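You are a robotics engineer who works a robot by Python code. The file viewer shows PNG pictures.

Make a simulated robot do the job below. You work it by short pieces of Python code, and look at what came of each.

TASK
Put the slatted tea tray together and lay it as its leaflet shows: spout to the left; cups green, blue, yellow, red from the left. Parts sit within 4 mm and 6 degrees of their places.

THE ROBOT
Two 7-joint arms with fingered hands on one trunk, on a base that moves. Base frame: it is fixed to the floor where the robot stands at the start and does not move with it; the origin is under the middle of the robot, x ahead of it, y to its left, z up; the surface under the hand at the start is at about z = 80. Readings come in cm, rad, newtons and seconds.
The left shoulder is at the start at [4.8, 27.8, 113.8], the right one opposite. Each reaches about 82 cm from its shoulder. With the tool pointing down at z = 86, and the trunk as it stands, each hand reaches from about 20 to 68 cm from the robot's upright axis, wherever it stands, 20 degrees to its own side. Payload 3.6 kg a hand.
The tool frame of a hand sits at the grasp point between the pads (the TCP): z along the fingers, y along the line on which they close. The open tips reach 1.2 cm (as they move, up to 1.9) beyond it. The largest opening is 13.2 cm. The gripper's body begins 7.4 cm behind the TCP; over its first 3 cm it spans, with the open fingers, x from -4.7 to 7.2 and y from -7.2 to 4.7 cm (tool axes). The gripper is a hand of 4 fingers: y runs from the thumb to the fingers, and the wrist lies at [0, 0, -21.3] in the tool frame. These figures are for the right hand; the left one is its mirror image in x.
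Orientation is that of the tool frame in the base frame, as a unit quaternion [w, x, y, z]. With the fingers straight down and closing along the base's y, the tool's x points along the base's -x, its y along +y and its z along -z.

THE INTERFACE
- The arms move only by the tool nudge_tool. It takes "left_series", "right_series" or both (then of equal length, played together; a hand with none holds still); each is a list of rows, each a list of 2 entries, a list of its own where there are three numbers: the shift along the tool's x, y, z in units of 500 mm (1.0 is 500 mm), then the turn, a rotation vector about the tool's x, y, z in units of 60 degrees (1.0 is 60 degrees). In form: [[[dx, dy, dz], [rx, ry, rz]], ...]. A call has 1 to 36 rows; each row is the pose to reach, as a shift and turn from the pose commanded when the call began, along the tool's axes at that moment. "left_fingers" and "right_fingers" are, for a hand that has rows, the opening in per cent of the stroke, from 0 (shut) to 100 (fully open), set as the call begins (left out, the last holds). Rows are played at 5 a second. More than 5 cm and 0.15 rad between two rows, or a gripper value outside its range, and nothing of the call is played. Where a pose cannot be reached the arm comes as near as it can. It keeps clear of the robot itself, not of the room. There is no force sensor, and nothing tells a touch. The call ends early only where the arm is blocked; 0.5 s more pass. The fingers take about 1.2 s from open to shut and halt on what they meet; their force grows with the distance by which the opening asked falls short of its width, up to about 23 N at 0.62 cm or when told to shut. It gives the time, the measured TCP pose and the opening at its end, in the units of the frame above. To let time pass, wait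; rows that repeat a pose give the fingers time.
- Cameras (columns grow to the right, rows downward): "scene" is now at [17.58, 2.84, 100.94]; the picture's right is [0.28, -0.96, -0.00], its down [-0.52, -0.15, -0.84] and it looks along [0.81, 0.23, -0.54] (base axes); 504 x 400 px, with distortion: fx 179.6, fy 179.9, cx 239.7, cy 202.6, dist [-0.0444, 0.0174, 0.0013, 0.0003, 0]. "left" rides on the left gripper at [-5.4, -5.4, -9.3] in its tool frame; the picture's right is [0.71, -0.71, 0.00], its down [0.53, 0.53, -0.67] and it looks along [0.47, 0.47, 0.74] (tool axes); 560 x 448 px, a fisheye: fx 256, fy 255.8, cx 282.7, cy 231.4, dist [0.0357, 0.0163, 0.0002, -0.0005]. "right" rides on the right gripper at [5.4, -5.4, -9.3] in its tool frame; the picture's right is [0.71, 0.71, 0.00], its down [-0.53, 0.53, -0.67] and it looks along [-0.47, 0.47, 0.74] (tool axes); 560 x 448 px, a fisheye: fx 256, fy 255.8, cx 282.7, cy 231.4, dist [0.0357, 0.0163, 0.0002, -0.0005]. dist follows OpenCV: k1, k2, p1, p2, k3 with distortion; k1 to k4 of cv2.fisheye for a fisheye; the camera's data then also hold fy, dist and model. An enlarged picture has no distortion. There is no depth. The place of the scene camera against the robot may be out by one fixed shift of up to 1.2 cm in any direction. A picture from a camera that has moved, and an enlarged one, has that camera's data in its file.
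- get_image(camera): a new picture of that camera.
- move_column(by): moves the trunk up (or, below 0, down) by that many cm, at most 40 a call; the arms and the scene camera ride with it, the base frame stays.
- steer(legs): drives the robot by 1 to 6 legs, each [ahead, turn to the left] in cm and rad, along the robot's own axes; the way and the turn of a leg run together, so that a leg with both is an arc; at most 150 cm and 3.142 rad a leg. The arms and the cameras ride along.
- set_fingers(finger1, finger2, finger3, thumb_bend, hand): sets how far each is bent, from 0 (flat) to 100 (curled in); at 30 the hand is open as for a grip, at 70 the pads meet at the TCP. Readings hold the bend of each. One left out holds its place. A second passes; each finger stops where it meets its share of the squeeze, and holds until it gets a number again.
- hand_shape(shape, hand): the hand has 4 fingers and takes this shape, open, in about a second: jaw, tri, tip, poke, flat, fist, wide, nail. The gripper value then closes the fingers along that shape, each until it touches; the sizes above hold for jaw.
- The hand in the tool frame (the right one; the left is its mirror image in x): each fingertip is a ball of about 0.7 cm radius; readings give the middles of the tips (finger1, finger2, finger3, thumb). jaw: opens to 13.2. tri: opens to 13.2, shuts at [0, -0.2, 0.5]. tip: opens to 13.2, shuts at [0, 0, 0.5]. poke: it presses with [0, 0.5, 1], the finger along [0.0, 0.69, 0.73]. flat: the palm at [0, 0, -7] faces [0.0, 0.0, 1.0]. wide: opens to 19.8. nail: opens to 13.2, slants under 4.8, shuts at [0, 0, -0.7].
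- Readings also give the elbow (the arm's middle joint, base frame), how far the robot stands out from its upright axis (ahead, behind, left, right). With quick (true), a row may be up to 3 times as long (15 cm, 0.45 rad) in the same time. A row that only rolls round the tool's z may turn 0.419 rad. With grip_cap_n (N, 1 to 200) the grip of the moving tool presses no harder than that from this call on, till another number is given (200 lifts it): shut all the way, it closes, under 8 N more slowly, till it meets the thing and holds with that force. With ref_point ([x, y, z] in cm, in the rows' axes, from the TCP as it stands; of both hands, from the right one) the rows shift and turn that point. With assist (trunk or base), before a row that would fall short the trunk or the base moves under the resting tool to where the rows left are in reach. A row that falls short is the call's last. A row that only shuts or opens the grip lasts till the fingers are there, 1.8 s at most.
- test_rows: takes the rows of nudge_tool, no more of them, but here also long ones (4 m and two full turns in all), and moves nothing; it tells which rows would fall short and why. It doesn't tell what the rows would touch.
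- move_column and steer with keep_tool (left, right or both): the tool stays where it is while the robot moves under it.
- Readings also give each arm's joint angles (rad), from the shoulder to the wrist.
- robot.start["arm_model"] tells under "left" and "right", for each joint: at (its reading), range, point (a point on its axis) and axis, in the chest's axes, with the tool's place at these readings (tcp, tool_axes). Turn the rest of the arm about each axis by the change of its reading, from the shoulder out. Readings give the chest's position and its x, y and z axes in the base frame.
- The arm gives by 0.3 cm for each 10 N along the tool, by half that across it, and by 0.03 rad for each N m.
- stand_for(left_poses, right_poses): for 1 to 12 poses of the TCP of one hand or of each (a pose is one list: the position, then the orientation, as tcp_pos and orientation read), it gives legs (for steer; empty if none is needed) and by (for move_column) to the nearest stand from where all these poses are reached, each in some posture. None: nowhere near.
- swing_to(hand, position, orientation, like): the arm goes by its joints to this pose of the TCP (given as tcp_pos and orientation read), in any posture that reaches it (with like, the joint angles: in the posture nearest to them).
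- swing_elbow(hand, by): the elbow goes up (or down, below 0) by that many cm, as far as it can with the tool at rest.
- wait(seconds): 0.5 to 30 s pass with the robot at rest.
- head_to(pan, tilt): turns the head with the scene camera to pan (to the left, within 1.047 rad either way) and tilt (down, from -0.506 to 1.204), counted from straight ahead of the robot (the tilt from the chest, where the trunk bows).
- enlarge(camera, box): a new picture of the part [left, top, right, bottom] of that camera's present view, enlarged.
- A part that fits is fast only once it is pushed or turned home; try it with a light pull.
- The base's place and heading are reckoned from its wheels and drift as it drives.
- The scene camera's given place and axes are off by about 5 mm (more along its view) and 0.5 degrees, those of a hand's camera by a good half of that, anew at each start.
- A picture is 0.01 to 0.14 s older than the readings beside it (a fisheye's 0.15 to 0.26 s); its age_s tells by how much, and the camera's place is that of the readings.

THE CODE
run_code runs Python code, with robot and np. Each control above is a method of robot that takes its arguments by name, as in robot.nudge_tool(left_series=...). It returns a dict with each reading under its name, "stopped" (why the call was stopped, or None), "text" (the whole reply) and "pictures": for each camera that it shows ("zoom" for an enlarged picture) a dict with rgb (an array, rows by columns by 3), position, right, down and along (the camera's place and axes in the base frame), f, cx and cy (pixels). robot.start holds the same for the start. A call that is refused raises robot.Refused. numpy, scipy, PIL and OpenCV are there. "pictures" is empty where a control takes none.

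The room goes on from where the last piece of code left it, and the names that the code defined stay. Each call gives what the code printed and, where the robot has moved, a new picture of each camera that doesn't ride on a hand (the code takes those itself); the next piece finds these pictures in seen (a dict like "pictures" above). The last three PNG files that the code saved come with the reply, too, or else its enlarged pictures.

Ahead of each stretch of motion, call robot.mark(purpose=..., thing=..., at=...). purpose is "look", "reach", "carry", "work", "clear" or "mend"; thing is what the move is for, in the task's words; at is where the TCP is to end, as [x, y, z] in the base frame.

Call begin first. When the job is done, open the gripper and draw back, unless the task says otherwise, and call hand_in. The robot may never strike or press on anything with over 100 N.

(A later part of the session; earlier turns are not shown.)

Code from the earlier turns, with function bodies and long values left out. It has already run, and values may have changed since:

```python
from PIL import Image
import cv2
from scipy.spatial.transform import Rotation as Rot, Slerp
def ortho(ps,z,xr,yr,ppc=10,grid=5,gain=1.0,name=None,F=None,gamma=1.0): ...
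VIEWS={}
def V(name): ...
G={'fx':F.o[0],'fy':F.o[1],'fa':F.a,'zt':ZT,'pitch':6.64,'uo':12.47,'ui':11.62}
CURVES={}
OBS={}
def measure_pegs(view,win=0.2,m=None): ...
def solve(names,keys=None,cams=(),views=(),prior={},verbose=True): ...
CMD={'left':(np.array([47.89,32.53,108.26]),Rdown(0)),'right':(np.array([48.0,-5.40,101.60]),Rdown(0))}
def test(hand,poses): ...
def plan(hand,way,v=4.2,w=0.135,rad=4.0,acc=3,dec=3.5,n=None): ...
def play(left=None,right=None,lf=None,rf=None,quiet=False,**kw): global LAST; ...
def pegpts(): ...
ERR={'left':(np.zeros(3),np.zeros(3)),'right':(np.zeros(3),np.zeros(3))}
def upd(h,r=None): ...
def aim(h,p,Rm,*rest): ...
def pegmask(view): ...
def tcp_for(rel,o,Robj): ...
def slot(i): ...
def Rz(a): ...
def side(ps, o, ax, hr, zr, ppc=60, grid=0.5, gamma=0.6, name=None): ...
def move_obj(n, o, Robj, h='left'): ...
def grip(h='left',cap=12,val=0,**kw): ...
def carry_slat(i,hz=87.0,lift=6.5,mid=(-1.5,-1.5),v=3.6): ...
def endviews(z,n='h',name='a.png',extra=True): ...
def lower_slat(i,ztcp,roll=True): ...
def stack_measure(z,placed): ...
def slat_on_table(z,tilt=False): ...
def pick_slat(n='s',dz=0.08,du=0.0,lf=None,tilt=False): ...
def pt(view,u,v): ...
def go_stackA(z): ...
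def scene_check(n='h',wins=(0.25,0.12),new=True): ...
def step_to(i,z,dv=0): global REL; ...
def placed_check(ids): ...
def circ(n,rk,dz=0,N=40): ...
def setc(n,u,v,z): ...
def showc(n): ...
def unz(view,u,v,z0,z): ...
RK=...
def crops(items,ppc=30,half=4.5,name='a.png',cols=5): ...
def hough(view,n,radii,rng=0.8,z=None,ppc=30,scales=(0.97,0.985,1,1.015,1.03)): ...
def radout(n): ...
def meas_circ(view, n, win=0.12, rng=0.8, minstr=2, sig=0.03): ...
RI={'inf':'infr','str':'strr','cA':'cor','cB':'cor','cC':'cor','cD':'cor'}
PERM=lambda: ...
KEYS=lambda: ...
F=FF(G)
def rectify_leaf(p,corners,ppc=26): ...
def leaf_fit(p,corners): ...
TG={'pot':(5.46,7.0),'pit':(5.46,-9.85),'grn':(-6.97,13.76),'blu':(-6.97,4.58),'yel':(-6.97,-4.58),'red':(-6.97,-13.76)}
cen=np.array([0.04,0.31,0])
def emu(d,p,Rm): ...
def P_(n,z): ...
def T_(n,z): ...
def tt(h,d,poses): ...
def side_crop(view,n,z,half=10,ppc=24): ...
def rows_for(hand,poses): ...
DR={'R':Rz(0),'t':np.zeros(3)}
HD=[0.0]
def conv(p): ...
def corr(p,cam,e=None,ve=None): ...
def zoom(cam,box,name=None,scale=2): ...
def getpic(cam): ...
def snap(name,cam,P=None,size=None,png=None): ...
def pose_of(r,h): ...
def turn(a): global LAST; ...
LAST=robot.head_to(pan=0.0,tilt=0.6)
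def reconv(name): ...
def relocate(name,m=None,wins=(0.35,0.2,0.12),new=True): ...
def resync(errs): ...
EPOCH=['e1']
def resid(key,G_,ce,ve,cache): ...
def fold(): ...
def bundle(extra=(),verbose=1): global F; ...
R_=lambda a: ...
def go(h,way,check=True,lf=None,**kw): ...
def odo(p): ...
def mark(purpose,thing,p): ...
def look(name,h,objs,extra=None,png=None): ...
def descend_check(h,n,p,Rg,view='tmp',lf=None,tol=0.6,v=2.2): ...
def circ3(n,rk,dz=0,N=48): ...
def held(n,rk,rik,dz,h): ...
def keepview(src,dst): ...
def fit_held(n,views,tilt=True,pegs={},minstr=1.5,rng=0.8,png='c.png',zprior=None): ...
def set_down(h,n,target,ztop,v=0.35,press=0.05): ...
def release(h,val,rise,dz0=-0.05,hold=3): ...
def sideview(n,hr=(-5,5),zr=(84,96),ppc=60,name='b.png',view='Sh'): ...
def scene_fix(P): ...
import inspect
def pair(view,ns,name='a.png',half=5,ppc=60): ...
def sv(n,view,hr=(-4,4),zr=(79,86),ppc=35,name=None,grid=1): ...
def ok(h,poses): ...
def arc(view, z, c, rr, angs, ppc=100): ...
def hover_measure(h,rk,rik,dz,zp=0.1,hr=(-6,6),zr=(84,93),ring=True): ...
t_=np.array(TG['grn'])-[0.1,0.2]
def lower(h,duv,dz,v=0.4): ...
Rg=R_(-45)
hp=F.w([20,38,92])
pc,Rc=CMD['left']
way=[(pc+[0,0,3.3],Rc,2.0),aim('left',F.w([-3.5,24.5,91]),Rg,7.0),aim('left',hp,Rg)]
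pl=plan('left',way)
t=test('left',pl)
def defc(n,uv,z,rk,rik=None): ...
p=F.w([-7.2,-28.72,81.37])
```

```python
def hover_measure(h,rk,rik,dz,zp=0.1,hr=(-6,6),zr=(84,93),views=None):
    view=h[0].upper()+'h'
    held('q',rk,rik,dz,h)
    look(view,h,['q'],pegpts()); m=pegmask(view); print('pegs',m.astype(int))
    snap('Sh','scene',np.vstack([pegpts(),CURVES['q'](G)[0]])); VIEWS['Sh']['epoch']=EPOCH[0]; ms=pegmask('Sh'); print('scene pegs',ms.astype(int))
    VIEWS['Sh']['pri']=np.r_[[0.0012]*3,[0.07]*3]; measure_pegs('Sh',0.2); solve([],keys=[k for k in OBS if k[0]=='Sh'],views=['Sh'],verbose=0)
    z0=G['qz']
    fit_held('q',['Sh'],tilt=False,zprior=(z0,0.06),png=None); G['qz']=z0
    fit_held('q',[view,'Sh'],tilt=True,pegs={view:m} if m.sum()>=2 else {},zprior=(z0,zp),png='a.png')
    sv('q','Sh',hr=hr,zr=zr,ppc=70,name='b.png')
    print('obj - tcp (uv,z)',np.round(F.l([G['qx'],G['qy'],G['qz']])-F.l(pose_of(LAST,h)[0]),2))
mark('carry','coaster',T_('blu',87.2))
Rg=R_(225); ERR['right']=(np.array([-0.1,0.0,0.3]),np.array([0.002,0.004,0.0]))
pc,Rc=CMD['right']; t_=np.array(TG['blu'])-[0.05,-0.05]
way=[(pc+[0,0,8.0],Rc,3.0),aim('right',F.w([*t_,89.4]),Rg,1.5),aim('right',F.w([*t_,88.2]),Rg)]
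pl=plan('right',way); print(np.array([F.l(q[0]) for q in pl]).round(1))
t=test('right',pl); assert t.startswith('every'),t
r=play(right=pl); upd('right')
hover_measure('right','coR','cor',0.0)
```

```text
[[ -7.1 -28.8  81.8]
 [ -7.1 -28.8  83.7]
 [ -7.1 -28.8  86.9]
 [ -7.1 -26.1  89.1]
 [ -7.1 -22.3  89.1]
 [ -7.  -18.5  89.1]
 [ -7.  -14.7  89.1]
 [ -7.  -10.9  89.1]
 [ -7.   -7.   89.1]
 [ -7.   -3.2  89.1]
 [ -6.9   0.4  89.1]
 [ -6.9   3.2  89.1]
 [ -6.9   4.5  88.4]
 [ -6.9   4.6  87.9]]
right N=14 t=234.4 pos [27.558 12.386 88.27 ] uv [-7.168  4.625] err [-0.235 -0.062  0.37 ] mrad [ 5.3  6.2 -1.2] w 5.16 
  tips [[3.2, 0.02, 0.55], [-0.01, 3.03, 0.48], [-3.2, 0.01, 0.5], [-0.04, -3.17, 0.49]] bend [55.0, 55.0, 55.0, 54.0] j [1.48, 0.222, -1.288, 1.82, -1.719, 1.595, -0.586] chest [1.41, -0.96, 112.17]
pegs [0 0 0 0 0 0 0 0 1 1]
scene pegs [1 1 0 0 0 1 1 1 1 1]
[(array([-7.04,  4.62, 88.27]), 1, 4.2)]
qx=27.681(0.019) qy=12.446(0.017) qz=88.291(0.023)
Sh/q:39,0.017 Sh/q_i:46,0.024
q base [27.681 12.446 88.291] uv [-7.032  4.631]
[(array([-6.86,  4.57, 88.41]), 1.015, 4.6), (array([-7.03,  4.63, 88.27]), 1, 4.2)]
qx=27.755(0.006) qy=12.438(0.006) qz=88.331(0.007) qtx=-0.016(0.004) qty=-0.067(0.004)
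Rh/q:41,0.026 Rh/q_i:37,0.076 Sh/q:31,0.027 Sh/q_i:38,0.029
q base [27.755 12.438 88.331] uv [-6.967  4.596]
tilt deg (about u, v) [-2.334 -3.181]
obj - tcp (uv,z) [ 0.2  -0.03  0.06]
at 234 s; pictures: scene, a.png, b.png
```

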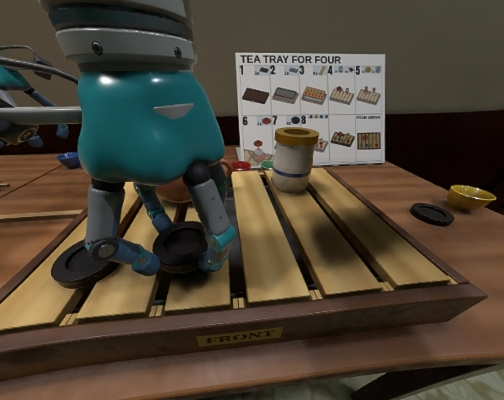

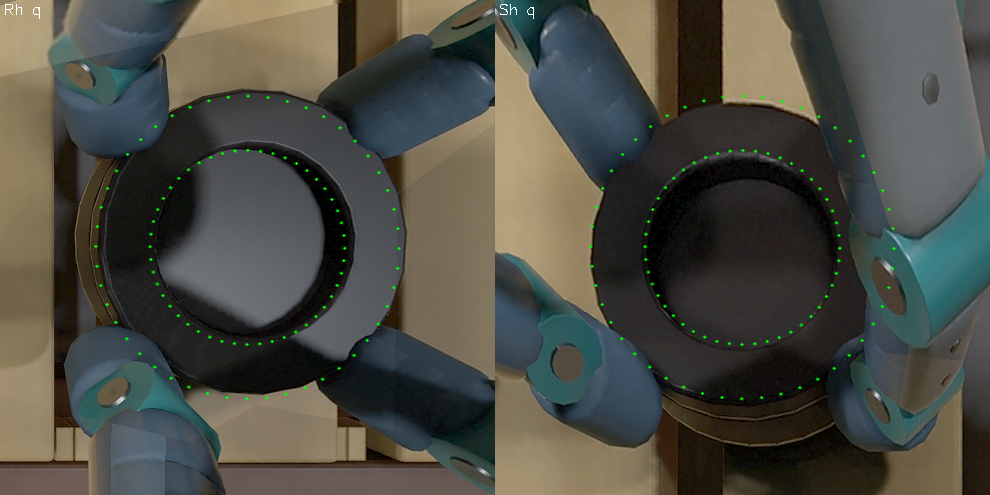

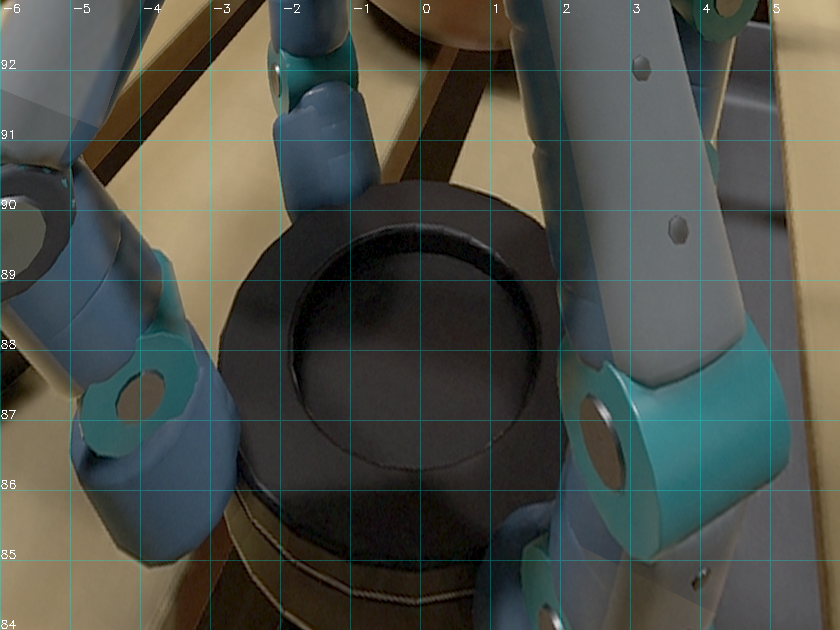

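```python
lower('right',(0.02,-0.02),1.2)
print(LAST['right_tcp_pos'])
Rg=R_(225); p=pose_of(LAST,'right')[0]; assert p[2]<87.3
mark('clear','coaster',p+[0,0,3])
release('right',58,0,0.05)
mark('reach','coaster',P_('cA',81.37))
ERR['right']=(np.array([-0.1,0.05,0.28]),np.array([0.002,0.003,0.0]))
pc,Rc=CMD['right']
way=[(pc+[0,0,3.2],Rc,2.0),aim('right',F.w([-6.0,-22,90]),Rg,7.0),aim('right',P_('cA',89),Rg,3.0),aim('right',P_('cA',85.5),Rg)]
pl=plan('right',way); print(np.array([F.l(q[0]) for q in pl]).round(1))
t=test('right',pl); assert t.startswith('every'),t
r=play(right=pl); upd('right')
defc('c2',TG['blu'],87.12,'coR','cor')
scene_fix(CURVES['c2'](G)[0]); fit_held('c2',['Sh'],tilt=False,zprior=(87.12,0.02),png='b.png')
look('Rh','right',['cA'],png='a.png'); print(meas_circ('Rh','cA')); showc('cA')
```

```text
right N=7 t=236.3 pos [27.658 12.446 87.09 ] uv [-7.053  4.641] err [-0.161  0.008  0.39 ] mrad [ 8.1  5.7 -1.2] w 5.14 
  tips [[3.2, 0.02, 0.55], [0.0, 3.27, 0.51], [-3.2, 0.01, 0.5], [-0.04, -3.17, 0.49]] bend [55.0, 55.0, 55.0, 54.0] j [1.463, 0.22, -1.309, 1.815, -1.742, 1.578, -0.593] chest [1.4, -0.96, 112.17]
q base [27.855 12.498 87.151] uv [-6.851  4.612]
[27.72, 12.48, 87.09]
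[[ -6.9   4.6  87.4]
 [ -6.9   4.1  89.4]
 [ -6.8   0.9  89.9]
 [ -6.6  -3.1  89.9]
 [ -6.5  -7.2  89.8]
 [ -6.3 -11.2  89.8]
 [ -6.2 -15.3  89.8]
 [ -5.7 -19.3  89.7]
 [ -4.7 -23.2  89.6]
 [ -3.1 -26.9  89.4]
 [ -1.1 -30.4  89.1]
 [  0.9 -33.8  88.9]
 [  2.1 -35.8  87.5]
 [  2.2 -36.1  85.8]
 [  2.2 -36.1  85.2]]
right N=15 t=241.6 pos [ 51.808 -21.526  85.42 ] uv [  2.034 -36.038] err [-0.22  -0.021  0.2  ] mrad [2.  3.  0.5] w 7.62 
  tips [[4.5, 0.0, 0.47], [0.02, 4.52, 0.49], [-4.43, 0.01, 0.52], [0.06, -4.52, 0.4]] bend [47.0, 47.0, 47.0, 46.0] j [1.077, 1.285, -1.154, 1.901, -1.655, 1.4, -1.611] chest [1.39, -0.96, 112.17]
[(array([-7.09,  4.52, 87.32]), 1.015, 5.2)]
c2x=27.817(0.013) c2y=12.467(0.011) c2z=87.123(0.015)
Sh/c2:48,0.014 Sh/c2_i:48,0.016
c2 base [27.817 12.467 87.123] uv [-6.898  4.598]
(array([  2.37, -36.15,  81.33]), 1, 4.6)
cA base [ 51.927 -21.455  81.333] uv [  2.172 -36.019]
at 242 s; pictures: scene, b.png, a.png
```

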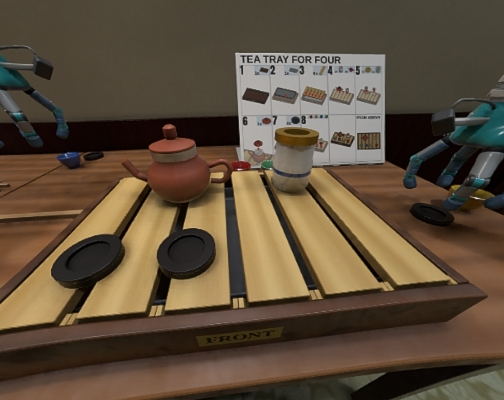

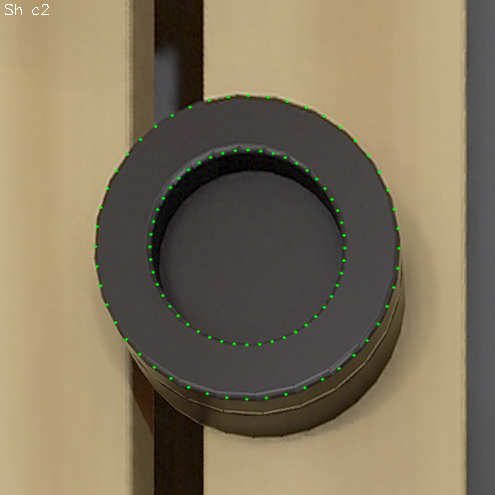

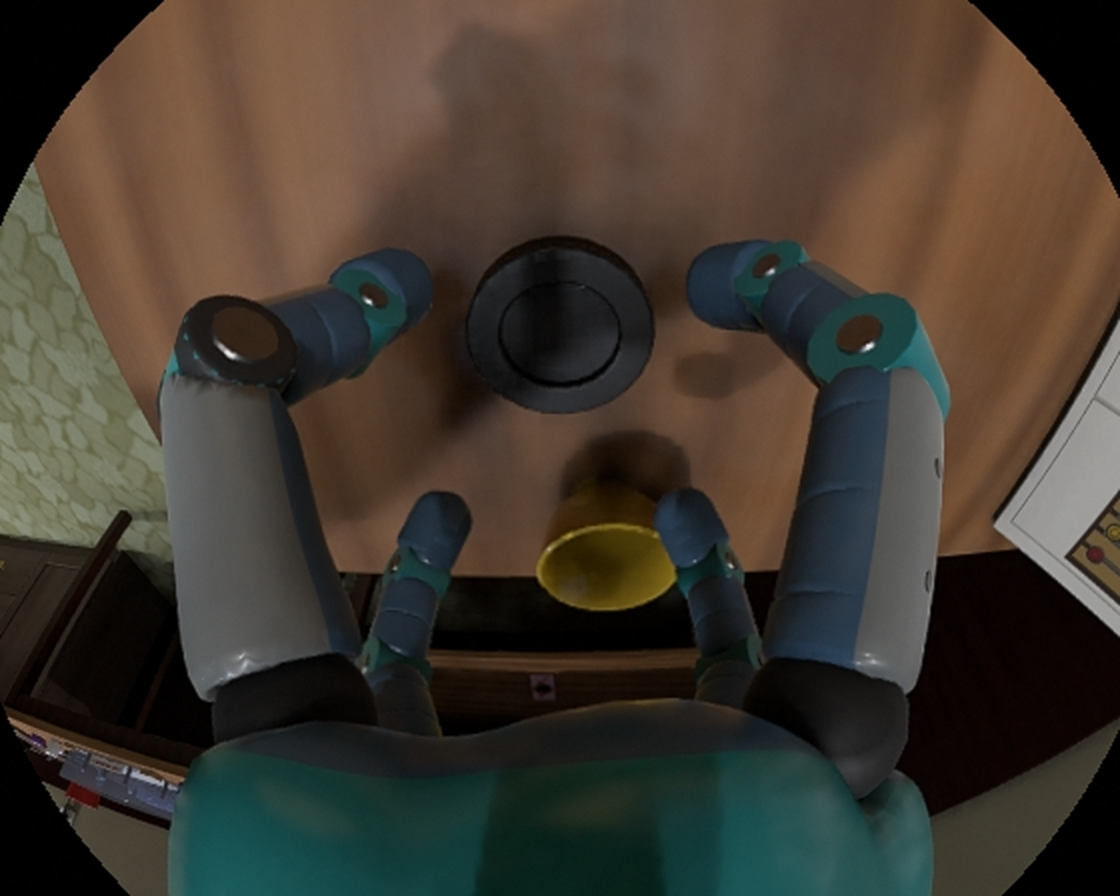

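```python
p=F.w([2.2,-36.07,81.37]); mark('reach','coaster',p)
e0=ERR['right'][0].copy()
go('right',[aim('right',p+[0,0,2.0],R_(235),0.5),aim('right',p,R_(235))],v=2.0,check=False)
assert np.abs(ERR['right'][0]-e0).max()<0.35
look('tmp','right',['cA']); c,s,q=meas_circ('tmp','cA'); print(c,s,q); assert np.linalg.norm(c[:2]-[2.2,-36.07])<0.6
r=grip('right',cap=9)
look('Rh','right',['cA'],png='a.png'); print(meas_circ('Rh','cA'))
```

```text
right N=6 t=243.1 pos [ 52.038 -21.496  81.39 ] uv [  2.258 -36.099] err [-0.155 -0.026  0.22 ] mrad [1.  7.4 0.9] w 7.62 
  tips [[4.5, 0.0, 0.47], [0.02, 4.52, 0.49], [-4.43, 0.01, 0.52], [0.06, -4.52, 0.4]] bend [47.0, 47.0, 47.0, 46.0] j [1.025, 1.232, -1.192, 1.852, -1.721, 1.339, -1.792] chest [1.39, -0.96, 112.17]
[  2.17 -36.16  81.05] 0.97 4.9
right N=1 t=244.6 pos [ 52.018 -21.506  81.4  ] uv [  2.236 -36.101] err [-0.175 -0.036  0.23 ] mrad [1.  7.4 0.9] w 5.28 
  tips [[3.11, 0.0, 0.45], [-0.07, 3.17, 0.52], [-3.26, 0.05, 0.54], [0.02, -3.07, 0.52]] bend [55.0, 55.0, 54.0, 54.0] j [1.025, 1.234, -1.192, 1.852, -1.721, 1.339, -1.791] chest [1.4, -0.96, 112.17]
(array([  2.35, -36.22,  81.19]), 0.985, 4.8)
at 245 s; pictures: scene, a.png
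```

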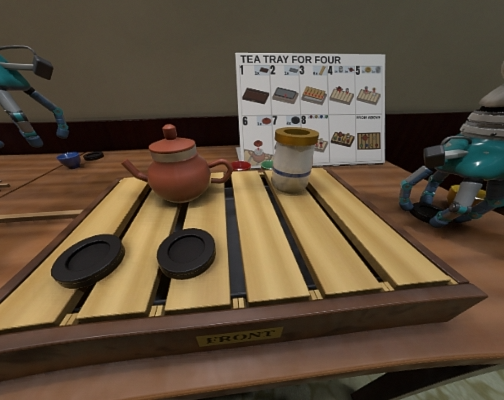

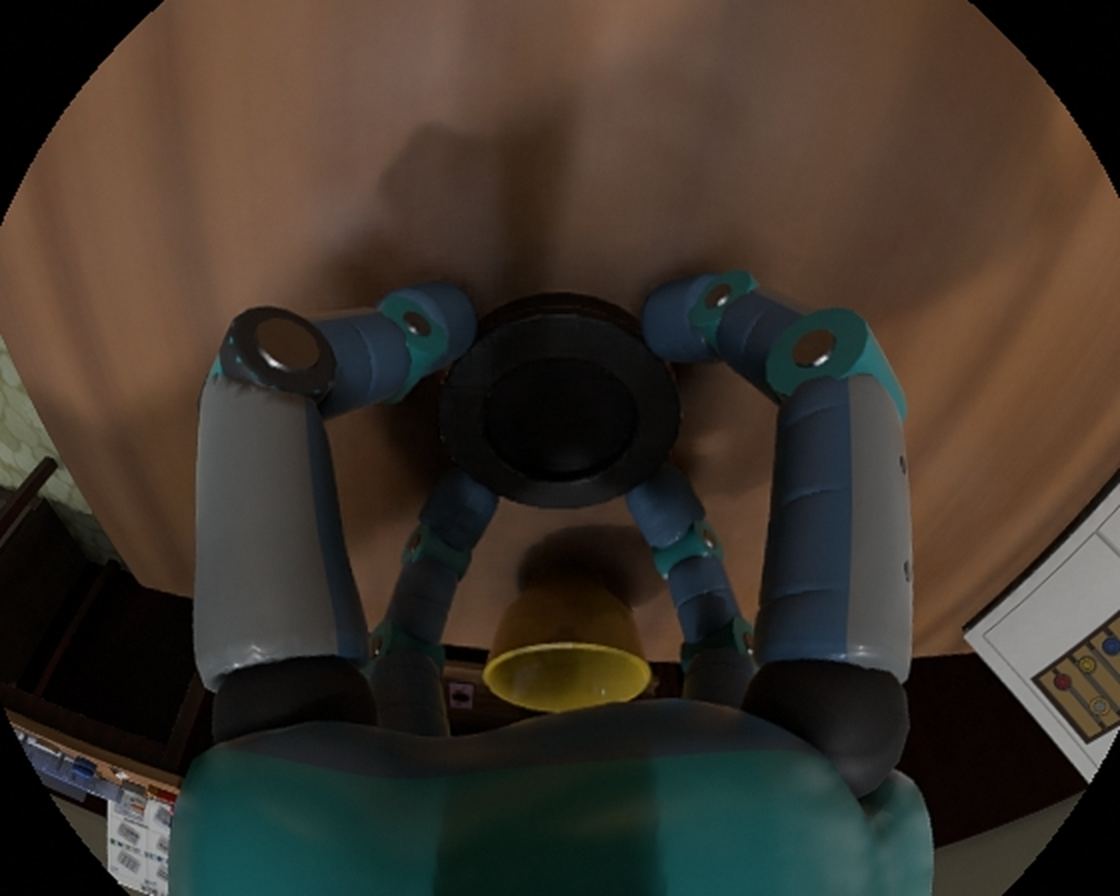

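```python
mark('carry','coaster',T_('red',87.2))
Rg=R_(225); ERR['right']=(np.array([-0.17,-0.02,0.33]),np.array([0.003,0.004,0.0]))
pc,Rc=CMD['right']; t_=np.array(TG['red'])-[0.14,-0.03]
way=[(pc+[0,0,8.0],Rc,3.5),aim('right',F.w([*t_,89.4]),Rg,1.5),aim('right',F.w([*t_,88.2]),Rg)]
pl=plan('right',way); print(np.array([F.l(q[0]) for q in pl]).round(1))
t=test('right',pl); assert t.startswith('every'),t
r=play(right=pl); upd('right')
hover_measure('right','coR','cor',0.0)
```

```text
[[  2.4 -36.1  81.9]
 [  2.4 -36.1  83.9]
 [  2.3 -35.9  87.3]
 [  1.  -32.8  89.2]
 [ -0.5 -29.1  89.1]
 [ -2.1 -25.3  89.1]
 [ -3.7 -21.5  89.1]
 [ -5.2 -17.9  89.1]
 [ -6.3 -15.2  89.1]
 [ -6.9 -13.9  88.4]
 [ -6.9 -13.8  87.9]]
right N=11 t=247.3 pos [34.703 -4.631 88.21 ] uv [ -7.181 -13.832] err [-0.196 -0.142  0.34 ] mrad [0.8 0.1 3.2] w 5.25 
  tips [[3.11, 0.0, 0.45], [-0.02, 3.13, 0.55], [-3.21, -0.01, 0.51], [0.02, -3.07, 0.52]] bend [55.0, 55.0, 55.0, 54.0] j [1.299, 0.81, -1.237, 2.262, -1.714, 1.583, -0.764] chest [1.41, -0.95, 112.13]
pegs [0 0 0 0 0 0 1 0 0 0]
scene pegs [0 1 0 0 0 1 1 1 1 1]
[(array([ -7.18, -13.67,  88.21]), 1, 3.4)]
qx=34.630(0.036) qy=-4.477(0.019) qz=88.193(0.027)
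Sh/q:37,0.016 Sh/q_i:38,0.030
q base [34.63  -4.477 88.193] uv [ -7.189 -13.662]
[(array([ -6.92, -13.76,  88.21]), 1, 4.1), (array([ -7.22, -13.66,  88.21]), 1, 3.4)]
qx=35.004(0.008) qy=-4.674(0.007) qz=87.950(0.009) qtx=-0.025(0.003) qty=-0.016(0.004)
Rh/q:39,0.020 Rh/q_i:29,0.012 Sh/q:38,0.029 Sh/q_i:34,0.026
q base [35.004 -4.674 87.95 ] uv [ -6.92  -13.988]
tilt deg (about u, v) [-1.706 -0.301]
obj - tcp (uv,z) [ 0.26 -0.16 -0.26]
at 247 s; pictures: scene, a.png, b.png
```

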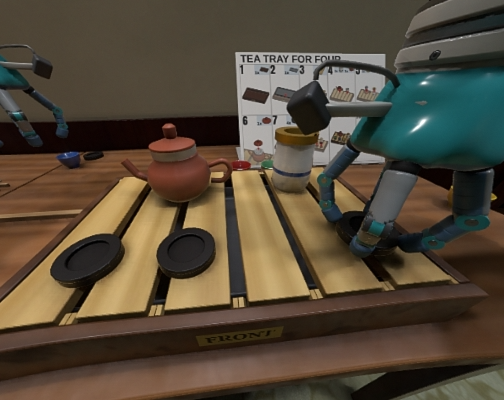

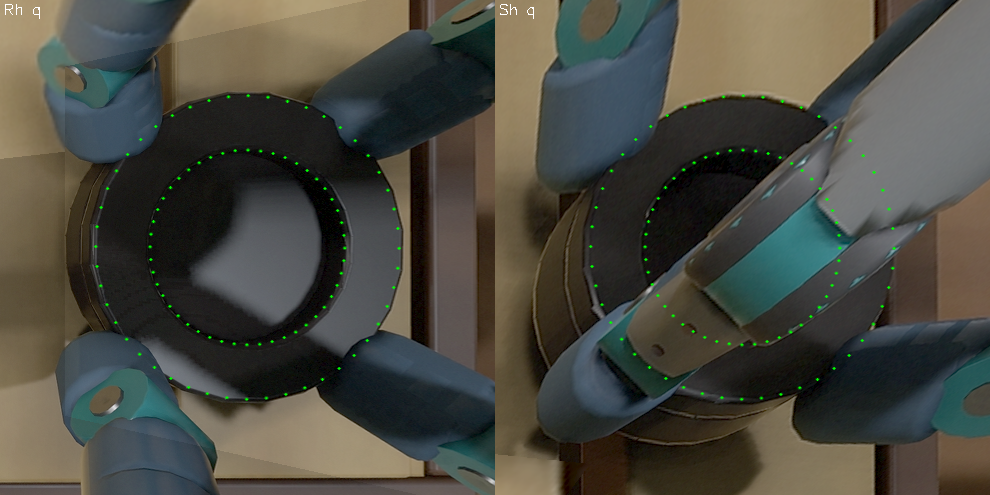

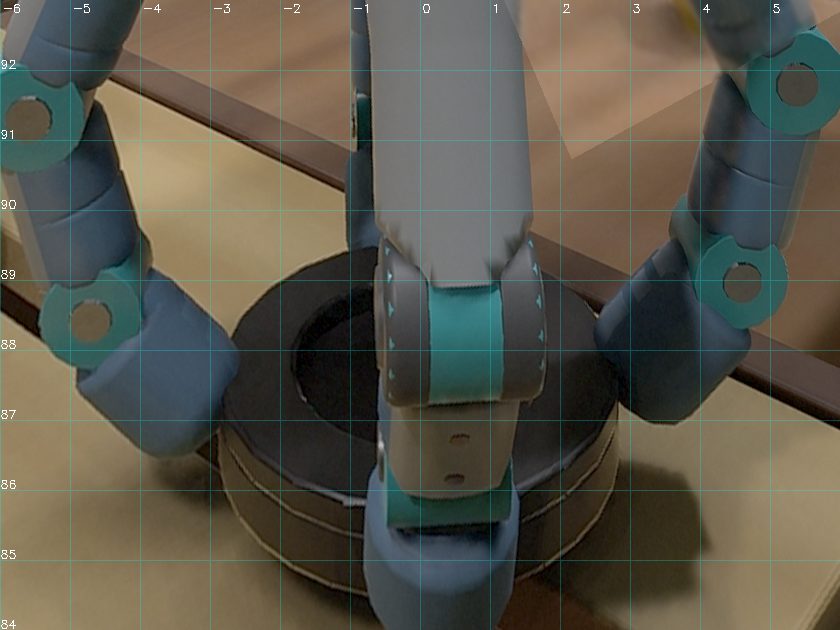

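```python
G.update(dict(zip(('qx','qy','qz'),F.w([-6.95,-13.92,88.0]))))
lower('right',(-0.03,0.14),1.0)
G['qtx']=G['qty']=0.
scene_fix(CURVES['q'](G)[0]); fit_held('q',['Sh'],tilt=False,zprior=(87.12,0.02),png='a.png')
sv('q','Sh',hr=(-6,6),zr=(82,91),ppc=70,name='b.png')
```

```text
right N=6 t=249.0 pos [34.683 -4.451 87.16 ] uv [ -7.13  -13.659] err [-0.134 -0.079  0.29 ] mrad [0.8 0.1 4.9] w 5.18 
  tips [[3.11, 0.0, 0.45], [-0.02, 3.13, 0.55], [-3.21, -0.01, 0.51], [0.02, -3.07, 0.52]] bend [56.0, 55.0, 55.0, 54.0] j [1.283, 0.798, -1.253, 2.253, -1.742, 1.574, -0.766] chest [1.41, -0.95, 112.14]
q base [34.93  -4.443 86.95 ] uv [ -6.899 -13.746]
[(array([ -7.08, -13.57,  87.15]), 1.015, 3.5)]
qx=34.740(0.022) qy=-4.357(0.012) qz=87.128(0.017)
Sh/q:36,0.012 Sh/q_i:39,0.036
q base [34.74  -4.357 87.128] uv [ -7.041 -13.594]
at 249 s; pictures: scene, a.png, b.png
```

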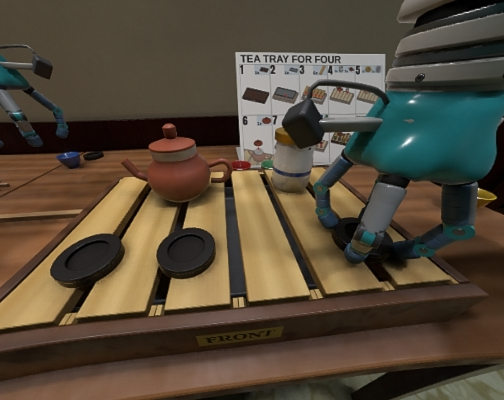

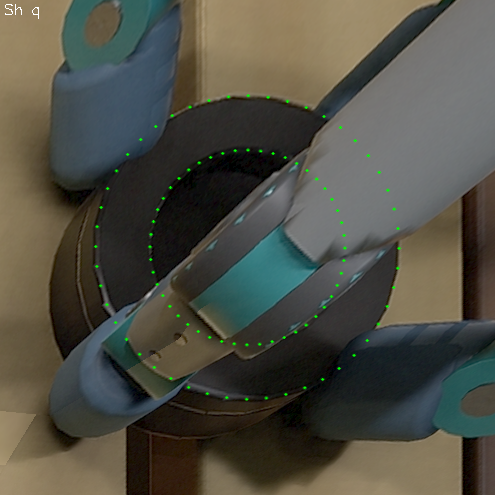

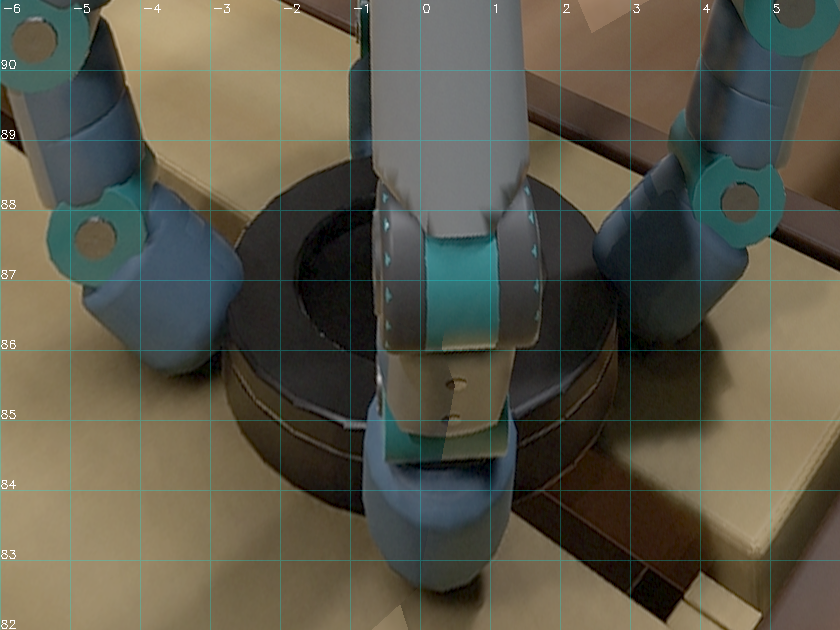

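```python
pc,Rc=CMD['right']; d=F.w([0.06,-0.15,0])-F.w([0,0,0])+[0,0,-0.06]
r=play(right=[(pc+d*0.6,Rc),(pc+d,Rc)])
Rg=R_(225); hp=F.w([2.0,-26,96]); mark('clear','coaster',hp)
release('right',58,0,0.03)
ERR['right']=(np.array([-0.13,-0.03,0.25]),np.array([0.002,0.003,0.0]))
pc,Rc=CMD['right']
way=[(pc+[0,0,3.4],Rc,2.0),aim('right',F.w([-3.5,-23,93.5]),Rg,4.0),aim('right',hp,Rg)]
pl=plan('right',way); print(np.array([F.l(q[0]) for q in pl]).round(1))
t=test('right',pl); assert t.startswith('every'),t
```

```text
right N=2 t=249.9 pos [34.733 -4.461 87.27 ] uv [ -7.088 -13.687] err [-0.198  0.026  0.46 ] mrad [2.4 1.2 4.9] w 5.18 
  tips [[3.11, 0.0, 0.45], [-0.02, 3.13, 0.55], [-3.21, -0.01, 0.51], [0.02, -3.07, 0.52]] bend [56.0, 55.0, 55.0, 54.0] j [1.281, 0.801, -1.253, 2.251, -1.742, 1.571, -0.771] chest [1.36, -0.95, 112.14]
[[ -6.9 -13.8  87.5]
 [ -6.8 -14.1  89.6]
 [ -5.8 -16.8  91.2]
 [ -4.3 -20.5  92.4]
 [ -2.  -23.4  93.8]
 [  0.2 -25.   94.9]
 [  1.7 -25.8  95.5]
 [  2.1 -26.   95.8]]
at 251 s; pictures: scene
```

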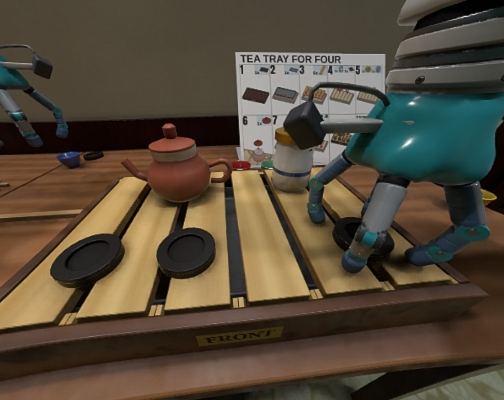

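```python
hp=P_('yel',90.0); mark('clear','coaster',hp)
way=[(pc+[0,0,3.6],Rc,2.0),aim('right',P_('yel',90.8),Rg,1.0),aim('right',hp,Rg)]
pl=plan('right',way)
t=test('right',pl); assert t.startswith('every'),t
r=play(right=pl); upd('right')
defc('c4',TG['red'],87.12,'coR','cor')
scene_fix(CURVES['c4'](G)[0]); fit_held('c4',['Sh'],tilt=False,zprior=(87.12,0.02),png='b.png')
look('Rh','right',['yel'],png=None); print(meas_circ('Rh','yel')); showc('yel')
look('Lh','left',['cD','blu'],png='a.png'); print(meas_circ('Lh','cD'),meas_circ('Lh','blu')); showc('cD'); showc('blu')
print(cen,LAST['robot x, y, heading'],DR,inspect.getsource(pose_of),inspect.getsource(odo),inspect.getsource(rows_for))
```

```text
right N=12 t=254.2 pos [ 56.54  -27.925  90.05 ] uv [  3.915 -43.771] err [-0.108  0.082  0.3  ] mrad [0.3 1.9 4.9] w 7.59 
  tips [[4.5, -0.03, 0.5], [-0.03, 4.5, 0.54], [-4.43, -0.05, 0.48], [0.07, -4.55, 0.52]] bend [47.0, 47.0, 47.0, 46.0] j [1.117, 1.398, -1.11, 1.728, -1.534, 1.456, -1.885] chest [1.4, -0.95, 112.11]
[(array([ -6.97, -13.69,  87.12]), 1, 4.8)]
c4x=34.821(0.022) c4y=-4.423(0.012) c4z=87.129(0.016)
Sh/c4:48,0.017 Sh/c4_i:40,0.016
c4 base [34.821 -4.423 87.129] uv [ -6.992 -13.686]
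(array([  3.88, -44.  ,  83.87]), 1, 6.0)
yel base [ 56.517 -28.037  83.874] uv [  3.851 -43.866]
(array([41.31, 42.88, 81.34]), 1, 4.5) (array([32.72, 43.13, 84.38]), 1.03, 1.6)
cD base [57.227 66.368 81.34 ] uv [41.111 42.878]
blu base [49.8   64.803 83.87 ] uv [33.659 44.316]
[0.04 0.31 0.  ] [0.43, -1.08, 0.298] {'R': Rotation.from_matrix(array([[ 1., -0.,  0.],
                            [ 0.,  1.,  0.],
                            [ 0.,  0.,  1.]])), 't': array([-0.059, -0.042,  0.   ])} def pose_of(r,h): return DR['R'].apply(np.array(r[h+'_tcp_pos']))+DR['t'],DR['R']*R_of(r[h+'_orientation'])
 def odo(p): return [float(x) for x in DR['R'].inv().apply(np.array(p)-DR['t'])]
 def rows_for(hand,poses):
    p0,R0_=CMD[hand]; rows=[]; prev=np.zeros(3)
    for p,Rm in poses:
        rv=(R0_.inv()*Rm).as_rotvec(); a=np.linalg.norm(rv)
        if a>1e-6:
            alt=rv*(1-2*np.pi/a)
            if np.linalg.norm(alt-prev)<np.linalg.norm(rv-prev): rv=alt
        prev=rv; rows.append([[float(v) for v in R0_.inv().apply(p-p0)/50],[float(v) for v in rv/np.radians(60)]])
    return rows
at 254 s; pictures: scene, b.png, a.png
```

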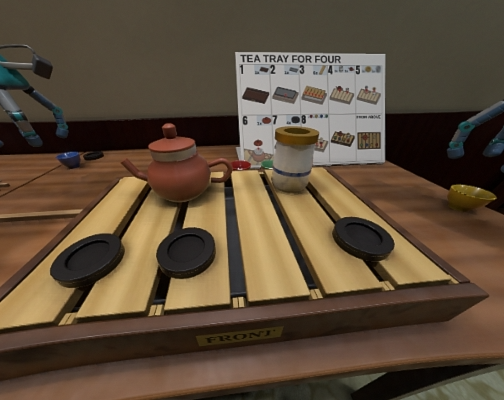

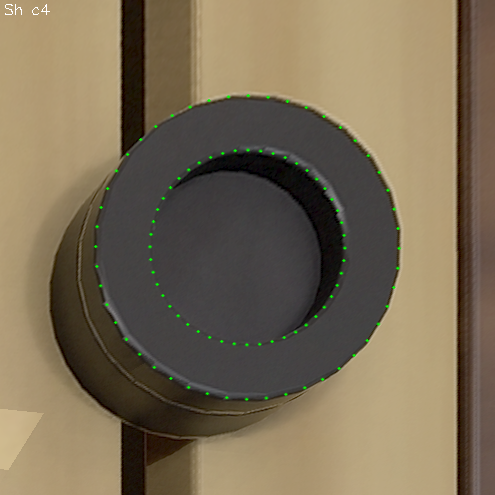

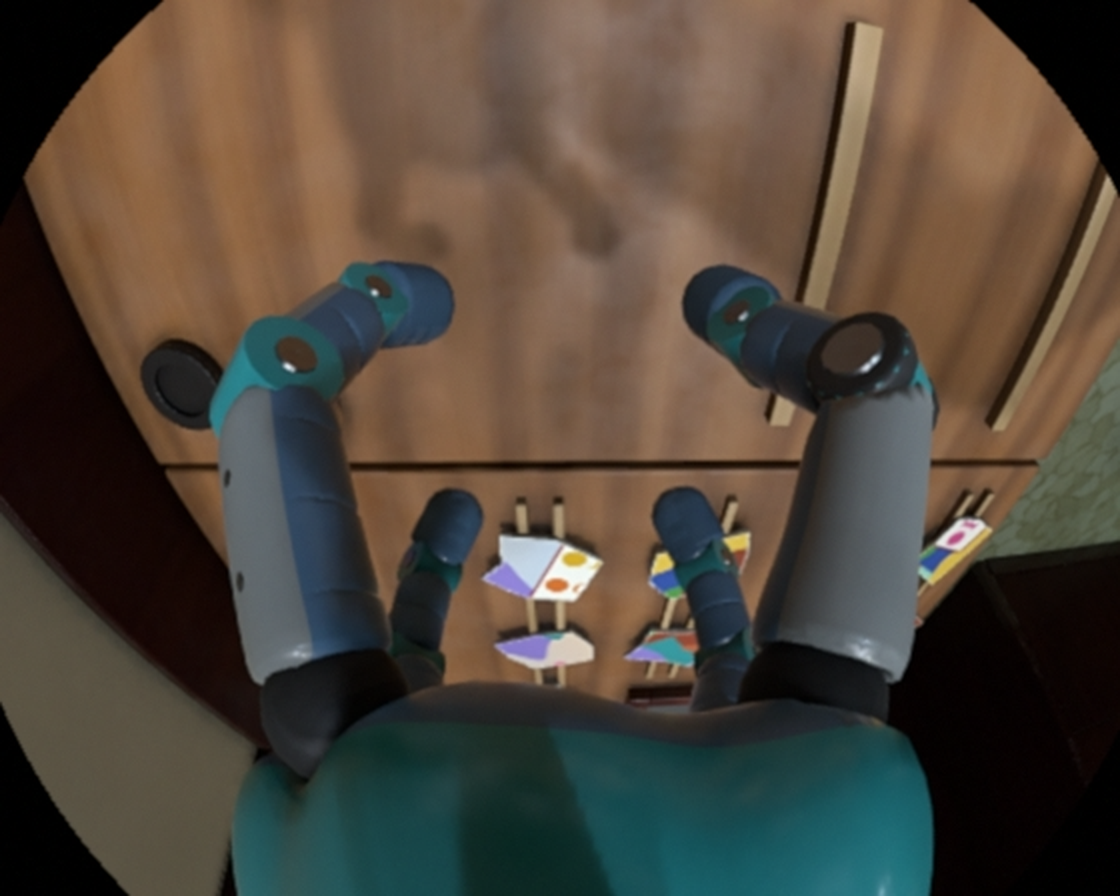

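```python
print(LAST['text'])
b=LAST['robot x, y, heading']; cen=np.array([b[0],b[1],0.])
G.update(dict(zip(('cDx','cDy','cDz'),F.w([41.2,42.88,81.34]))))
def tilt_to(Rm,deg,az):
    # lean the fingers outward (wrist back) along base azimuth az
    ax=np.array([np.sin(az),-np.cos(az),0.]); return Rot.from_rotvec(ax*np.radians(deg))*Rm
def shoulder(hd): return cen+Rz(hd).apply([4.8,27.8,0])
print(tilt_to(R_(-45),10,0).apply([0,0,1]))
for hdg in(-35,-30,-25,-20,-15,-10):
    d=np.radians(hdg)-b[2]; s=shoulder(np.radians(hdg)); az=np.arctan2(G['cDy']-s[1],G['cDx']-s[0])
    print(hdg,[ (tl,tt('left',d,[(P_('cD',z),tilt_to(R_(-55),tl,az)) for z in(88,81.1)])[-45:]) for tl in(0,2,4)])
    print('    yel place',[(y,tt('left',d,[(T_('yel',z),R_(y)) for z in(91,87)])[7:70]) for y in(-45,45)])
```

```text
t: 254.2
left_tcp_pos: [39.71, 53.62, 91.87]
left_orientation: [0.0, 0.192, 0.981, -0.001]
left_grip_width: 7.35
left_shape: jaw
left_bend: [48.0, 47.0, 48.0, 48.0]
left_fingertips: [[-4.38, -0.04, 0.5], [0.01, 4.38, 0.54], [4.35, 0.01, 0.49], [0.03, -4.34, 0.54]]
left_joint angles: [1.201, 1.15, -1.026, 1.353, -1.609, 1.604, -1.812]
left_elbow: [10.54, 55.07, 112.62]
right_tcp_pos: [56.59, -27.9, 90.05]
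right_orientation: [0.001, 0.829, 0.56, 0.0]
right_grip_width: 7.59
right_shape: jaw
right_bend: [47.0, 47.0, 47.0, 46.0]
right_fingertips: [[4.5, -0.03, 0.5], [-0.03, 4.5, 0.54], [-4.43, -0.05, 0.48], [0.07, -4.55, 0.52]]
right_joint angles: [1.117, 1.398, -1.11, 1.728, -1.534, 1.456, -1.885]
right_elbow: [35.64, -48.21, 114.58]
right joints allow a turn about the tool's z of: [4.887, -1.047]
trunk travel left (down, up): [-39.8, 27.7]
robot x, y, heading: [0.43, -1.08, 0.298]
stands out: [59.4, 26.1, 57.1, 62.0]
chest position: [1.4, -0.95, 112.11]
chest axes: [[0.9556, 0.2918, -0.0397], [-0.2921, 0.9564, -0.0001], [0.0379, 0.0117, 0.9992]]
head pan, tilt: [0.0, 0.6]
[ 0.174  0.    -0.985]
-35 [(0, 'hort by 4.6 cm and 0.0 rad; the last pose is '), (2, 'ok'), (4, 'ok')]
    yel place [(-45, 'row 1, 2 (row 1: joint 4, 6 at its end (1 is at the shoulder); '), (45, 'row 1, 2 (row 1: joint 4, 6 at its end (1 is at the shoulder); ')]
-30 [(0, '0 rad; the last pose is in reach with the tru'), (2, 'ok'), (4, 'ok')]
    yel place [(-45, 'row 1, 2 (row 1: joint 4 at its end (1 is at the shoulder); sho'), (45, 'row 1, 2 (row 1: joint 4, 6 at its end (1 is at the shoulder); ')]
-25 [(0, ' 0.0 rad; the last pose is in reach with the '), (2, '0 rad; the last pose is in reach with the tru'), (4, 'ok')]
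    yel place [(-45, 'row 1 (row 1: joint 4, 6 at its end (1 is at the shoulder); sho'), (45, 'row 1, 2 (row 1: joint 4, 6 at its end (1 is at the shoulder); ')]
-20 [(0, ' 0.017 rad; the last pose is in reach with th'), (2, '0 rad; the last pose is in reach with the tru'), (4, 'ok')]
    yel place [(-45, ''), (45, '')]
-15 [(0, ' 0.017 rad; no clear posture reaches the last'), (2, ' 0.017 rad; the last pose is in reach with th'), (4, '0 rad; the last pose is in reach with the tru')]
    yel place [(-45, ''), (45, '')]
-10 [(0, ' 0.035 rad; no clear posture reaches the last'), (2, ' 0.017 rad; no clear posture reaches the last'), (4, ' 0.017 rad; the last pose is in reach with th')]
    yel place [(-45, ''), (45, '')]
at 254 s; pictures: scene
```

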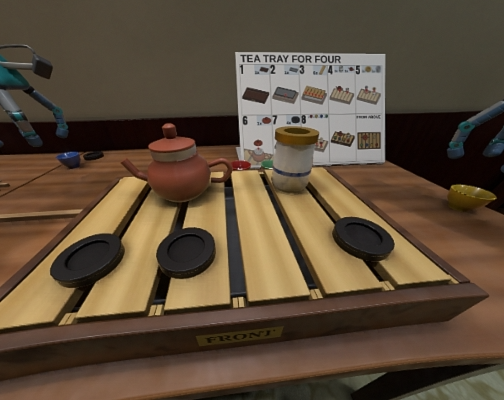

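```python
mark('reach','coaster',P_('cD',81.35))
OLD={h:pose_of(LAST,h) for h in CMD}; E0={h:ERR[h] for h in CMD}
r=robot.steer(legs=[[0.0,-0.647]],keep_tool='both'); LAST=r; HD[0]=r['robot x, y, heading'][2]
print(r['text'])
for h in CMD: print(h,pose_of(r,h)[0]-OLD[h][0],(pose_of(r,h)[1]*OLD[h][1].inv()).as_rotvec())
```

```text
t: 259.7
left_tcp_pos: [39.09, 53.98, 91.87]
left_orientation: [0.0, 0.187, 0.982, 0.002]
left_grip_width: 7.35
left_shape: jaw
left_bend: [48.0, 47.0, 48.0, 48.0]
left_fingertips: [[-4.38, -0.04, 0.5], [0.01, 4.38, 0.54], [4.35, 0.01, 0.49], [0.03, -4.34, 0.54]]
left_joint angles: [0.642, 2.253, -1.201, 1.997, -1.117, 0.948, -1.819]
left_elbow: [14.84, 54.75, 129.12]
right_tcp_pos: [56.73, -27.61, 89.9]
right_orientation: [0.0, 0.828, 0.561, 0.0]
right_grip_width: 7.59
right_shape: jaw
right_bend: [47.0, 47.0, 47.0, 46.0]
right_fingertips: [[4.5, -0.03, 0.5], [-0.03, 4.5, 0.54], [-4.43, -0.05, 0.48], [0.07, -4.55, 0.52]]
right_joint angles: [1.506, 0.426, -1.216, 0.775, -1.648, 1.555, -2.379]
right_elbow: [28.67, -35.33, 111.78]
trunk travel left (down, up): [-39.8, 27.7]
robot x, y, heading: [0.9, 1.42, -0.254]
stands out: [68.1, 25.3, 67.0, 36.1]
chest position: [1.99, 1.39, 112.16]
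chest axes: [[0.9675, -0.2496, -0.0393], [0.2498, 0.9683, -0.0001], [0.0381, -0.0098, 0.9992]]
head pan, tilt: [0.0, 0.6]
cut short: leg 1
left [-0.62  0.36  0.  ] [ 0.006 -0.001  0.01 ]
right [ 0.14  0.29 -0.15] [0.002 0.001 0.003]
at 260 s; pictures: scene
```

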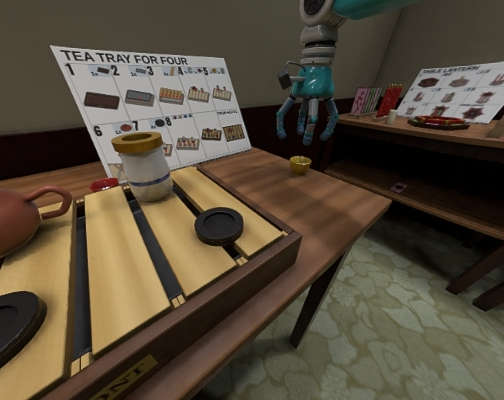

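```python
print(r['stopped'],[k for k in r])
resync(E0); EPOCH[0]+=1
b=LAST['robot x, y, heading']; cen=np.array([b[0],b[1],0.])
s=shoulder(b[2]); az=np.arctan2(G['cDy']-s[1],G['cDx']-s[0]); print(s,np.degrees(az))
for tl in(0,1,2,3,4):
    print(tl,test('left',[(P_('cD',z),tilt_to(R_(-55),tl,az)) for z in(88,81.1)]).split('\n')[0])
for y in(-45,45): print(test('left',[(T_('yel',z),R_(y)) for z in(91,87)]).split('\n')[0])
print(test('left',[(P_('blu',z),R_(-45)) for z in(91,82.5)]).split('\n')[0])
print(robot.start['arm_model']['left'])
```

```text
None ['stopped', 'text', 't', 'left_tcp_pos', 'left_orientation', 'left_grip_width', 'left_shape', 'left_bend', 'left_fingertips', 'left_joint angles', 'left_elbow', 'right_tcp_pos', 'right_orientation', 'right_grip_width', 'right_shape', 'right_bend', 'right_fingertips', 'right_joint angles', 'right_elbow', 'trunk travel left (down, up)', 'robot x, y, heading', 'stands out', 'chest position', 'chest axes', 'head pan, tilt', 'cut short', 'pictures']
Traceback (most recent call last):
  File "code125", line 2, in <module>
    resync(E0); EPOCH[0]+=1
                ^^^^^^^^^^^
TypeError: can only concatenate str (not "int") to str
at 260 s; pictures: none, as the robot has not moved
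```

```python
print(EPOCH); EPOCH[0]='turn2'
b=LAST['robot x, y, heading']; cen=np.array([b[0],b[1],0.])
s=shoulder(b[2]); az=np.arctan2(G['cDy']-s[1],G['cDx']-s[0]); print(s,np.degrees(az))
for tl in(0,1,2,3,4):
    print(tl,test('left',[(P_('cD',z),tilt_to(R_(-55),tl,az)) for z in(88,81.1)]).split('\n')[0])
for y in(-45,45): print(test('left',[(T_('yel',z),R_(y)) for z in(91,87)]).split('\n')[0])
print(test('left',[(P_('blu',z),R_(-45)) for z in(91,82.5)]).split('\n')[0])
print(robot.start['arm_model']['left'])
```

```text
['e1']
[12.532 27.122  0.   ] 41.26016222988506
0 every row is in reach
1 every row is in reach
2 every row is in reach
3 every row is in reach
4 every row is in reach
left hand would fall short: row 1, 2 (row 1: joint 1, 2 at its end (1 is at the shoulder); short by 12.1 cm and 0.0 rad; another posture of the arm reaches the last pose; with assist the robot looks for a place from which the rows are in reach)
left hand would fall short: row 1, 2 (row 1: joint 1, 2 at its end (1 is at the shoulder); short by 12.1 cm and 0.367 rad; another posture of the arm reaches the last pose; with assist the robot looks for a place from which the rows are in reach)
every row is in reach
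{'at': [1.38073, 1.12644, -0.75817, 1.59733, -1.48109, 2.01062, -0.77388], 'range': [[-1.15192, 2.96706], [-0.40143, 2.56563], [-2.56563, 2.56563], [0.03491, 2.51327], [-2.86234, 2.86234], [-2.00713, 2.00713], [-3.00197, 3.00197]], 'point': [[1.88, 21.45, 0.15], [3.85, 27.77, 1.71], [10.08, 34.71, 2.6], [26.45, 49.05, 6.02], [34.11, 45.2, 10.48], [46.17, 32.53, 19.3], [46.38, 32.53, 13.8]], 'axis': [[0.0003, -0.9553, -0.2956], [0.188, -0.2902, 0.9383], [-0.6652, -0.7405, -0.0958], [0.3955, -0.2406, -0.8864], [-0.6155, 0.6469, -0.4502], [0.7144, 0.6992, 0.0279], [-0.0391, 0.0, 0.9992]], 'slides': [False, False, False, False, False, False, False], 'tcp': [47.0, 32.53, -1.98], 'tool_axes': [[-0.9992, -0.0003, -0.0391], [-0.0003, 1.0, 0.0], [0.0391, 0.0, -0.9992]]}
at 260 s; pictures: scene
```

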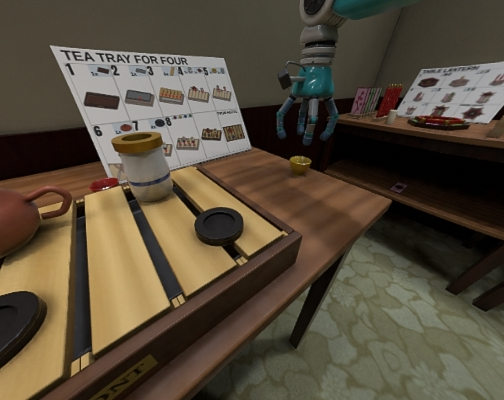

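```python
Rg=R_(-55)
for yawp in(-45,45,0,-90):
  for via in([(0,25)],[(-3.5,22.5),(-7,10)]):
    P=[(P_('cD',88),Rg),(P_('cD',81.1),Rg),(P_('cD',90),Rg)]+[(F.w([*v,90]),R_(-45)) for v in via]+[(T_('yel',90),R_(yawp)),(T_('yel',87),R_(yawp))]
    print(yawp,via,test('left',P).split('\n')[0][:260])
```

```text
-45 [(0, 25)] left hand would fall short: row 4, 5, 6 (row 4: joint 4 at its end (1 is at the shoulder); short by 9.1 cm and 0.035 rad; another posture of the arm reaches the last pose; with assist the robot looks for a place from which the rows are in reach)
-45 [(-3.5, 22.5), (-7, 10)] left hand would fall short: row 4, 5, 6, 7 (row 4: joint 4 at its end (1 is at the shoulder); short by 13.2 cm and 0.052 rad; another posture of the arm reaches the last pose; with assist the robot looks for a place from which the rows are in reach)
45 [(0, 25)] left hand would fall short: row 4, 5, 6 (row 4: joint 4 at its end (1 is at the shoulder); short by 9.1 cm and 0.035 rad; another posture of the arm reaches the last pose; with assist the robot looks for a place from which the rows are in reach)
45 [(-3.5, 22.5), (-7, 10)] left hand would fall short: row 4, 5, 6, 7 (row 4: joint 4 at its end (1 is at the shoulder); short by 13.2 cm and 0.052 rad; another posture of the arm reaches the last pose; with assist the robot looks for a place from which the rows are in reach)
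0 [(0, 25)] left hand would fall short: row 4, 5, 6 (row 4: joint 4 at its end (1 is at the shoulder); short by 9.1 cm and 0.035 rad; another posture of the arm reaches the last pose; with assist the robot looks for a place from which the rows are in reach)
0 [(-3.5, 22.5), (-7, 10)] left hand would fall short: row 4, 5, 6, 7 (row 4: joint 4 at its end (1 is at the shoulder); short by 13.2 cm and 0.052 rad; another posture of the arm reaches the last pose; with assist the robot looks for a place from which the rows are in reach)
-90 [(0, 25)] left hand would fall short: row 4, 5, 6 (row 4: joint 4 at its end (1 is at the shoulder); short by 9.1 cm and 0.035 rad; another posture of the arm reaches the last pose; with assist the robot looks for a place from which the rows are in reach)
-90 [(-3.5, 22.5), (-7, 10)] left hand would fall short: row 4, 5, 6, 7 (row 4: joint 4 at its end (1 is at the shoulder); short by 13.2 cm and 0.052 rad; another posture of the arm reaches the last pose; with assist the robot looks for a place from which the rows are in reach)
at 260 s; pictures: scene
```

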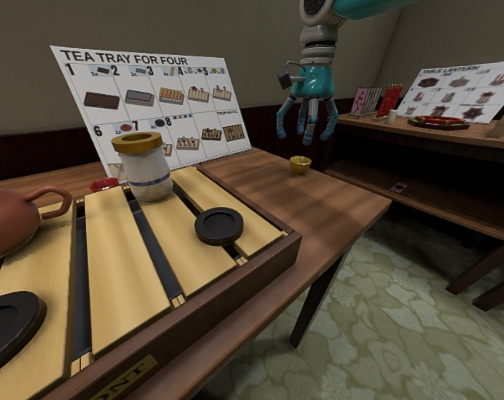

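```python
for yawp in(-45,45):
  for via in([(25,25),(8,3)],[(25,22),(10,0)]):
    P=[(P_('cD',88),Rg),(P_('cD',81.1),Rg),(P_('cD',88),Rg)]+[(F.w([*v,98.5]),R_(-45)) for v in via]+[(T_('yel',97),R_(yawp)),(T_('yel',87),R_(yawp))]
    print(yawp,via,test('left',P).split('\n')[0][:260])
print(F.l(s))
```

```text
-45 [(25, 25), (8, 3)] every row is in reach
-45 [(25, 22), (10, 0)] every row is in reach
45 [(25, 25), (8, 3)] every row is in reach
45 [(25, 22), (10, 0)] every row is in reach
[-15.305  24.034   0.   ]
at 260 s; pictures: scene
```

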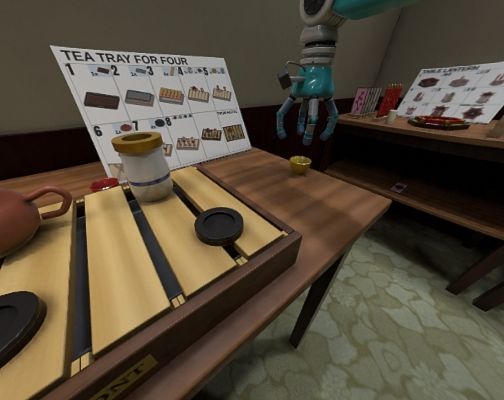

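```python
mark('look','tea tray',pose_of(LAST,'left')[0])
LAST=robot.head_to(pan=0.62,tilt=0.6)
E0={h:ERR[h] for h in CMD}
snap('S10','scene',pegpts()); VIEWS['S10']['epoch']=EPOCH[0]; print(pegmask('S10').astype(int))
im=ortho(V('S10'),85.55,(-16,16),(-22,22),24,grid=0,F=F,gamma=0.7).copy()
for q in F.l(pegpts()): cv2.circle(im,(int(((22-q[1])*24-0.5)*8),int(((16-q[0])*24-0.5)*8)),9,(0,255,0),-1,cv2.LINE_AA,3)
Image.fromarray(im).save('a.png')
```

```text
[0 1 0 0 0 1 1 1 1 1]
at 261 s; pictures: scene, a.png
```

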